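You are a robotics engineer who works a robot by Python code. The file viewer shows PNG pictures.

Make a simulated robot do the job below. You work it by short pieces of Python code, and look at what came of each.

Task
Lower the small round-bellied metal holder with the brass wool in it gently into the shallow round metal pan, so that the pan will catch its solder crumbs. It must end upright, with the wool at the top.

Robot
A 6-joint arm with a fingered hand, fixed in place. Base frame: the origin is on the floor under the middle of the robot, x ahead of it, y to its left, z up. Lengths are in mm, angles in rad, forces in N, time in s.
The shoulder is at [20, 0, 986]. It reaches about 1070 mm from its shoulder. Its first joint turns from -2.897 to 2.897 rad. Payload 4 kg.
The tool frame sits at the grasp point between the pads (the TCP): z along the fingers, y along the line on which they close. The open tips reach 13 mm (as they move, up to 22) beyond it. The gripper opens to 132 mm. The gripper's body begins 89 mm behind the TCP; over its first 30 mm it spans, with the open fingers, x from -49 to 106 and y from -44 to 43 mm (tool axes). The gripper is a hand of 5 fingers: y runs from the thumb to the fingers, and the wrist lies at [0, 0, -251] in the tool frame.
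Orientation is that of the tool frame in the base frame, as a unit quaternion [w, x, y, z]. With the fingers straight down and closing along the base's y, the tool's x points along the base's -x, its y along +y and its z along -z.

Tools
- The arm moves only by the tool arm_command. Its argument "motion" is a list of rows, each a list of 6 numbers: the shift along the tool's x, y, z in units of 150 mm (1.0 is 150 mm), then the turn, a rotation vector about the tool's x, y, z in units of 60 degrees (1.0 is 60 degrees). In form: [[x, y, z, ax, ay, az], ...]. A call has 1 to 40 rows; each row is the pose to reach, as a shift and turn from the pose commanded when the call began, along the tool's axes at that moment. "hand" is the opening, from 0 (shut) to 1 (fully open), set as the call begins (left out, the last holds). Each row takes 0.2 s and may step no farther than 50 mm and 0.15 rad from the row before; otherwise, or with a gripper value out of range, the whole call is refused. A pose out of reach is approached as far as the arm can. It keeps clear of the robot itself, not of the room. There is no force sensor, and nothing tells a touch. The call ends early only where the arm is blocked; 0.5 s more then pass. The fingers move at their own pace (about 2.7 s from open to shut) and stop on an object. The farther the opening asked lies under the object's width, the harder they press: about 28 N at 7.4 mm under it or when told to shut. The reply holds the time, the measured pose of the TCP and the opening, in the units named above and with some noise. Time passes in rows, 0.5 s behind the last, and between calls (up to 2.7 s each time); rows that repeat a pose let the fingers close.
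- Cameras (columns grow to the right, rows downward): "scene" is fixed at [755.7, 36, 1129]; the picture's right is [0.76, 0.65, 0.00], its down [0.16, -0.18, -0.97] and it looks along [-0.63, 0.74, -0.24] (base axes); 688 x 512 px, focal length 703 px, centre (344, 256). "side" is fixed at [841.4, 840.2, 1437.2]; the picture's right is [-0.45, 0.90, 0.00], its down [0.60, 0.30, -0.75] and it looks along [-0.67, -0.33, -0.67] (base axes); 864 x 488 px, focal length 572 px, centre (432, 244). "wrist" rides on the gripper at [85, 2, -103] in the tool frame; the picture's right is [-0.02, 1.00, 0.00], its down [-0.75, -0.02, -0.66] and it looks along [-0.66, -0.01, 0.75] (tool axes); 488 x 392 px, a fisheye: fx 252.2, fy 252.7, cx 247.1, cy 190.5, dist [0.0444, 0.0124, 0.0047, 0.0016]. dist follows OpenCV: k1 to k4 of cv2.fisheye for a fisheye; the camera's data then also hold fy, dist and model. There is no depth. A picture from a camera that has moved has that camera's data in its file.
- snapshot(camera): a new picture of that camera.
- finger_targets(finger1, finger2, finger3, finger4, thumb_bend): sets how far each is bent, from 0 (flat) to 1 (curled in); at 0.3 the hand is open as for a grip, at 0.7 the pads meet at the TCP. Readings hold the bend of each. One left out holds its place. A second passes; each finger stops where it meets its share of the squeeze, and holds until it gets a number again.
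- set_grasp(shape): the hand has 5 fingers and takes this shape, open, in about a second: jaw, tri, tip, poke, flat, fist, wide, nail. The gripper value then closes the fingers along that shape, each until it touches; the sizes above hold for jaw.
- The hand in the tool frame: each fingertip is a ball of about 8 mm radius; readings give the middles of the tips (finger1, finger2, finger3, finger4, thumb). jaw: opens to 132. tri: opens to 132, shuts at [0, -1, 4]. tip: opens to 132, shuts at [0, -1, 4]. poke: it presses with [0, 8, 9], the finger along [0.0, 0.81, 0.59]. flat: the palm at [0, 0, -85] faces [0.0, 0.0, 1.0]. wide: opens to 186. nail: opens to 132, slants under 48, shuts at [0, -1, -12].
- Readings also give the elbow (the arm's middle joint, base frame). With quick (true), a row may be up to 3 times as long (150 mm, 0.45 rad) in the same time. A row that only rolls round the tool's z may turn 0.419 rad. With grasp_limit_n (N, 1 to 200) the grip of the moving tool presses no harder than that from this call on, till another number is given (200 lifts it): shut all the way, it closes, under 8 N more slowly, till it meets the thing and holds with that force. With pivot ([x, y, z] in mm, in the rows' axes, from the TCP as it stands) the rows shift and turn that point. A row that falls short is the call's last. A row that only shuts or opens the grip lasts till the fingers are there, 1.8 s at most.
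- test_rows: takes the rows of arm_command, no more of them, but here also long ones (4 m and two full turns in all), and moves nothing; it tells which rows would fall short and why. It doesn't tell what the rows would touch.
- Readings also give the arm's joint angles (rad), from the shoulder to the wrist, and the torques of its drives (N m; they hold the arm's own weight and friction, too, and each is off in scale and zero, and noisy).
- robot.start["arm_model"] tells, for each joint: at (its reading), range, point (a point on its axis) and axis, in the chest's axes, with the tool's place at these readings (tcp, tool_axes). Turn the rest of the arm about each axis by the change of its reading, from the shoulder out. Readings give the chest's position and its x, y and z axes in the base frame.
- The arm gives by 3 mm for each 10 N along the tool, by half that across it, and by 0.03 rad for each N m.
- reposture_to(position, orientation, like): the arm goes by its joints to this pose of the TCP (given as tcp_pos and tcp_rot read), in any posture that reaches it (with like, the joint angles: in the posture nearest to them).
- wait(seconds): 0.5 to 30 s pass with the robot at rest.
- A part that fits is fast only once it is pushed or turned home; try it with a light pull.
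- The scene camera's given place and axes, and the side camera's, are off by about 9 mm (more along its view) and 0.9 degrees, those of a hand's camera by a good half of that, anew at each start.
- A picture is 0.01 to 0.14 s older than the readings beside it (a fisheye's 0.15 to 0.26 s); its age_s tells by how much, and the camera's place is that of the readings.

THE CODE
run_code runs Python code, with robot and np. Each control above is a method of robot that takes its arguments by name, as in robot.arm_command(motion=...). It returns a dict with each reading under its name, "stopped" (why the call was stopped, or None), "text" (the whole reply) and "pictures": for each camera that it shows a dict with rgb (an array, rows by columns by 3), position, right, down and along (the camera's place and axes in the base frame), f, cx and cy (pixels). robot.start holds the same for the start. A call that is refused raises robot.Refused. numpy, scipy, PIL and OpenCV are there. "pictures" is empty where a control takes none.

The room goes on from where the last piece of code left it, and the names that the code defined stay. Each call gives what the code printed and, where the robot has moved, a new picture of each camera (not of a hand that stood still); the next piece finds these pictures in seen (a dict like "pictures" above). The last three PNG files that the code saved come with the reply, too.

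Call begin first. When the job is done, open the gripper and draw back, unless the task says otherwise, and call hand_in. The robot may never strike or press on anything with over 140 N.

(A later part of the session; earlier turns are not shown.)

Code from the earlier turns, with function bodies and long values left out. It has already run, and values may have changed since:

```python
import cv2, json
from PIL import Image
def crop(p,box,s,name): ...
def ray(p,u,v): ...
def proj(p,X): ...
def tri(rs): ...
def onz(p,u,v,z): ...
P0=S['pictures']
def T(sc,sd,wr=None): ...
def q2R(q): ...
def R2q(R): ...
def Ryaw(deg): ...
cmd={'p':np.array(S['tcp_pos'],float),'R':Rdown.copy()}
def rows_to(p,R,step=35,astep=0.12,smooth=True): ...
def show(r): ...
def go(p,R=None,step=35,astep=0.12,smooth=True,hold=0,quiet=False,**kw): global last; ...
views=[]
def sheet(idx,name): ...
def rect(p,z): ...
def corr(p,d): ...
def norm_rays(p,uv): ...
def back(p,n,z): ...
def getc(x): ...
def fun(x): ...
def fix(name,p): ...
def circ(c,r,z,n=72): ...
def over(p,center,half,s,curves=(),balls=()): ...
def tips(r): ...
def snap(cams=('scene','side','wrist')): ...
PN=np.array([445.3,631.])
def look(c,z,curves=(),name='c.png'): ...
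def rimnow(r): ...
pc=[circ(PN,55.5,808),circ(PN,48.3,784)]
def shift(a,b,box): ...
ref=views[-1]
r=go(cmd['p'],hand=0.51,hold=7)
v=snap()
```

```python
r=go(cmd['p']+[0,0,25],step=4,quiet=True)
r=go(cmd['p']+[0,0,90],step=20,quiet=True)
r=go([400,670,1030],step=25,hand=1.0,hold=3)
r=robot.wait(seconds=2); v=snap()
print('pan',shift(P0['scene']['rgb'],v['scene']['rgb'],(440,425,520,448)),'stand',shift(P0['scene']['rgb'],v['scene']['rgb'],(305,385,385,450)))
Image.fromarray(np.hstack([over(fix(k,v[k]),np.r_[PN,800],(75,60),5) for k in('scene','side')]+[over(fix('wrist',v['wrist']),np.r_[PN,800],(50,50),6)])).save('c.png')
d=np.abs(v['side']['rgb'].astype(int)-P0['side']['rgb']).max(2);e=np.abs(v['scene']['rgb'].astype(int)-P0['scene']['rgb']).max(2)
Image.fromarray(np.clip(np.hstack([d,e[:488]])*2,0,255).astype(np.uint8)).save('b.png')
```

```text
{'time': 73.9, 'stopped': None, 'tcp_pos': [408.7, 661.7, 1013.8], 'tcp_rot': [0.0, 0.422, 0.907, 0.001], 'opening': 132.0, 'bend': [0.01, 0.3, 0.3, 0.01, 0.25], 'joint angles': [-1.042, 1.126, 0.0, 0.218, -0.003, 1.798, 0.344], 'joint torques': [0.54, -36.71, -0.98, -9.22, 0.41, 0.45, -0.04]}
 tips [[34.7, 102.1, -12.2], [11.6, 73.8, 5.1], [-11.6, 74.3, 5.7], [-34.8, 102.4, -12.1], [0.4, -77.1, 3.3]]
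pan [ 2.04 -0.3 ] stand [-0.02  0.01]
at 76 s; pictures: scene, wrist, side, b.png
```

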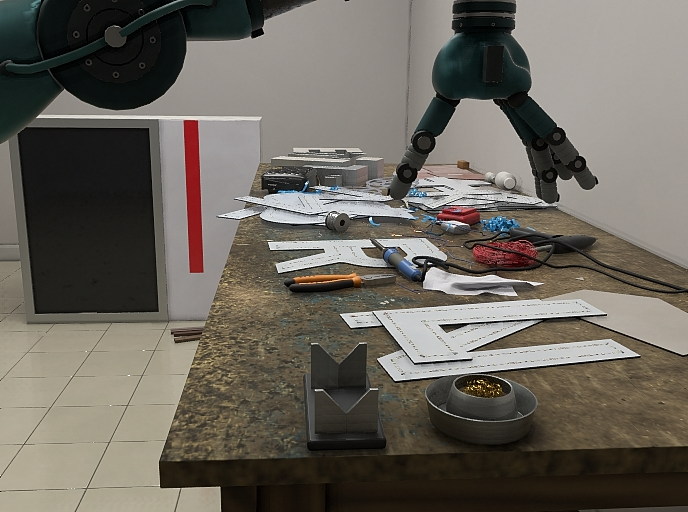

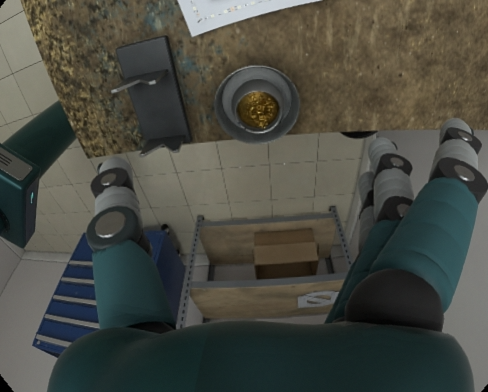

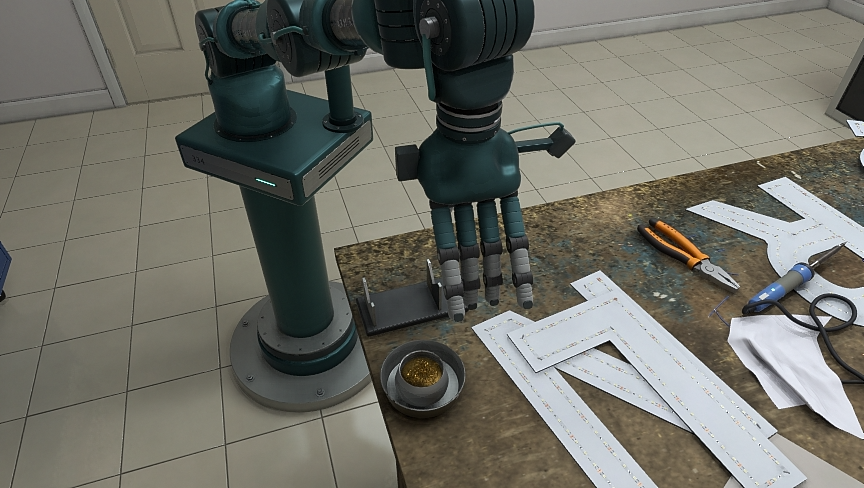

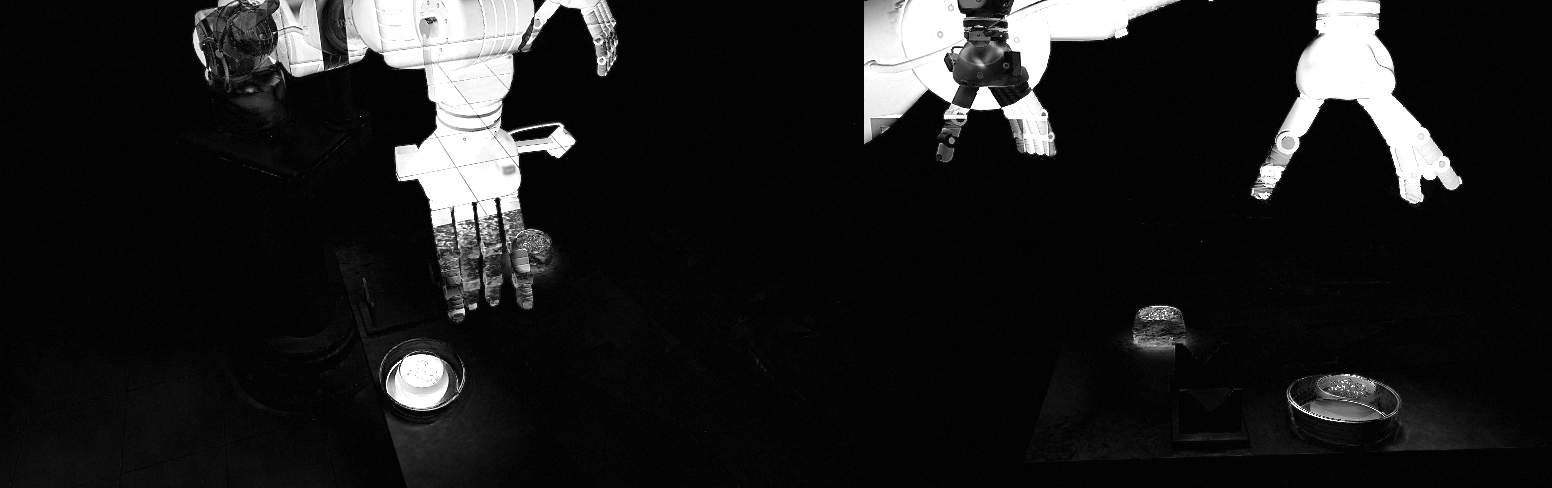

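View /workdir/runs/start0/c.png

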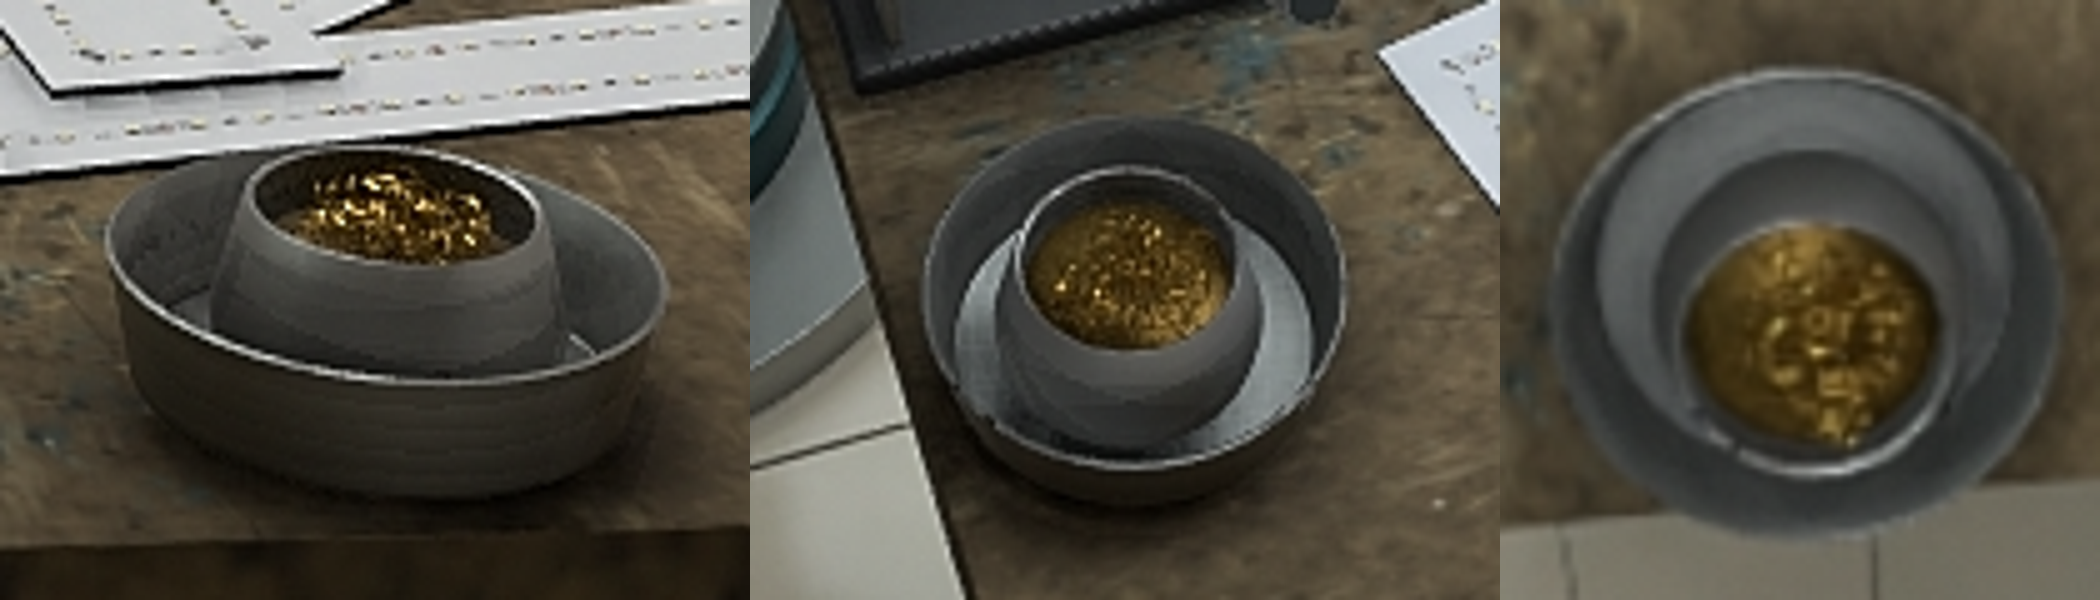

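Request:
hand_in()

```text
Handed in.
```

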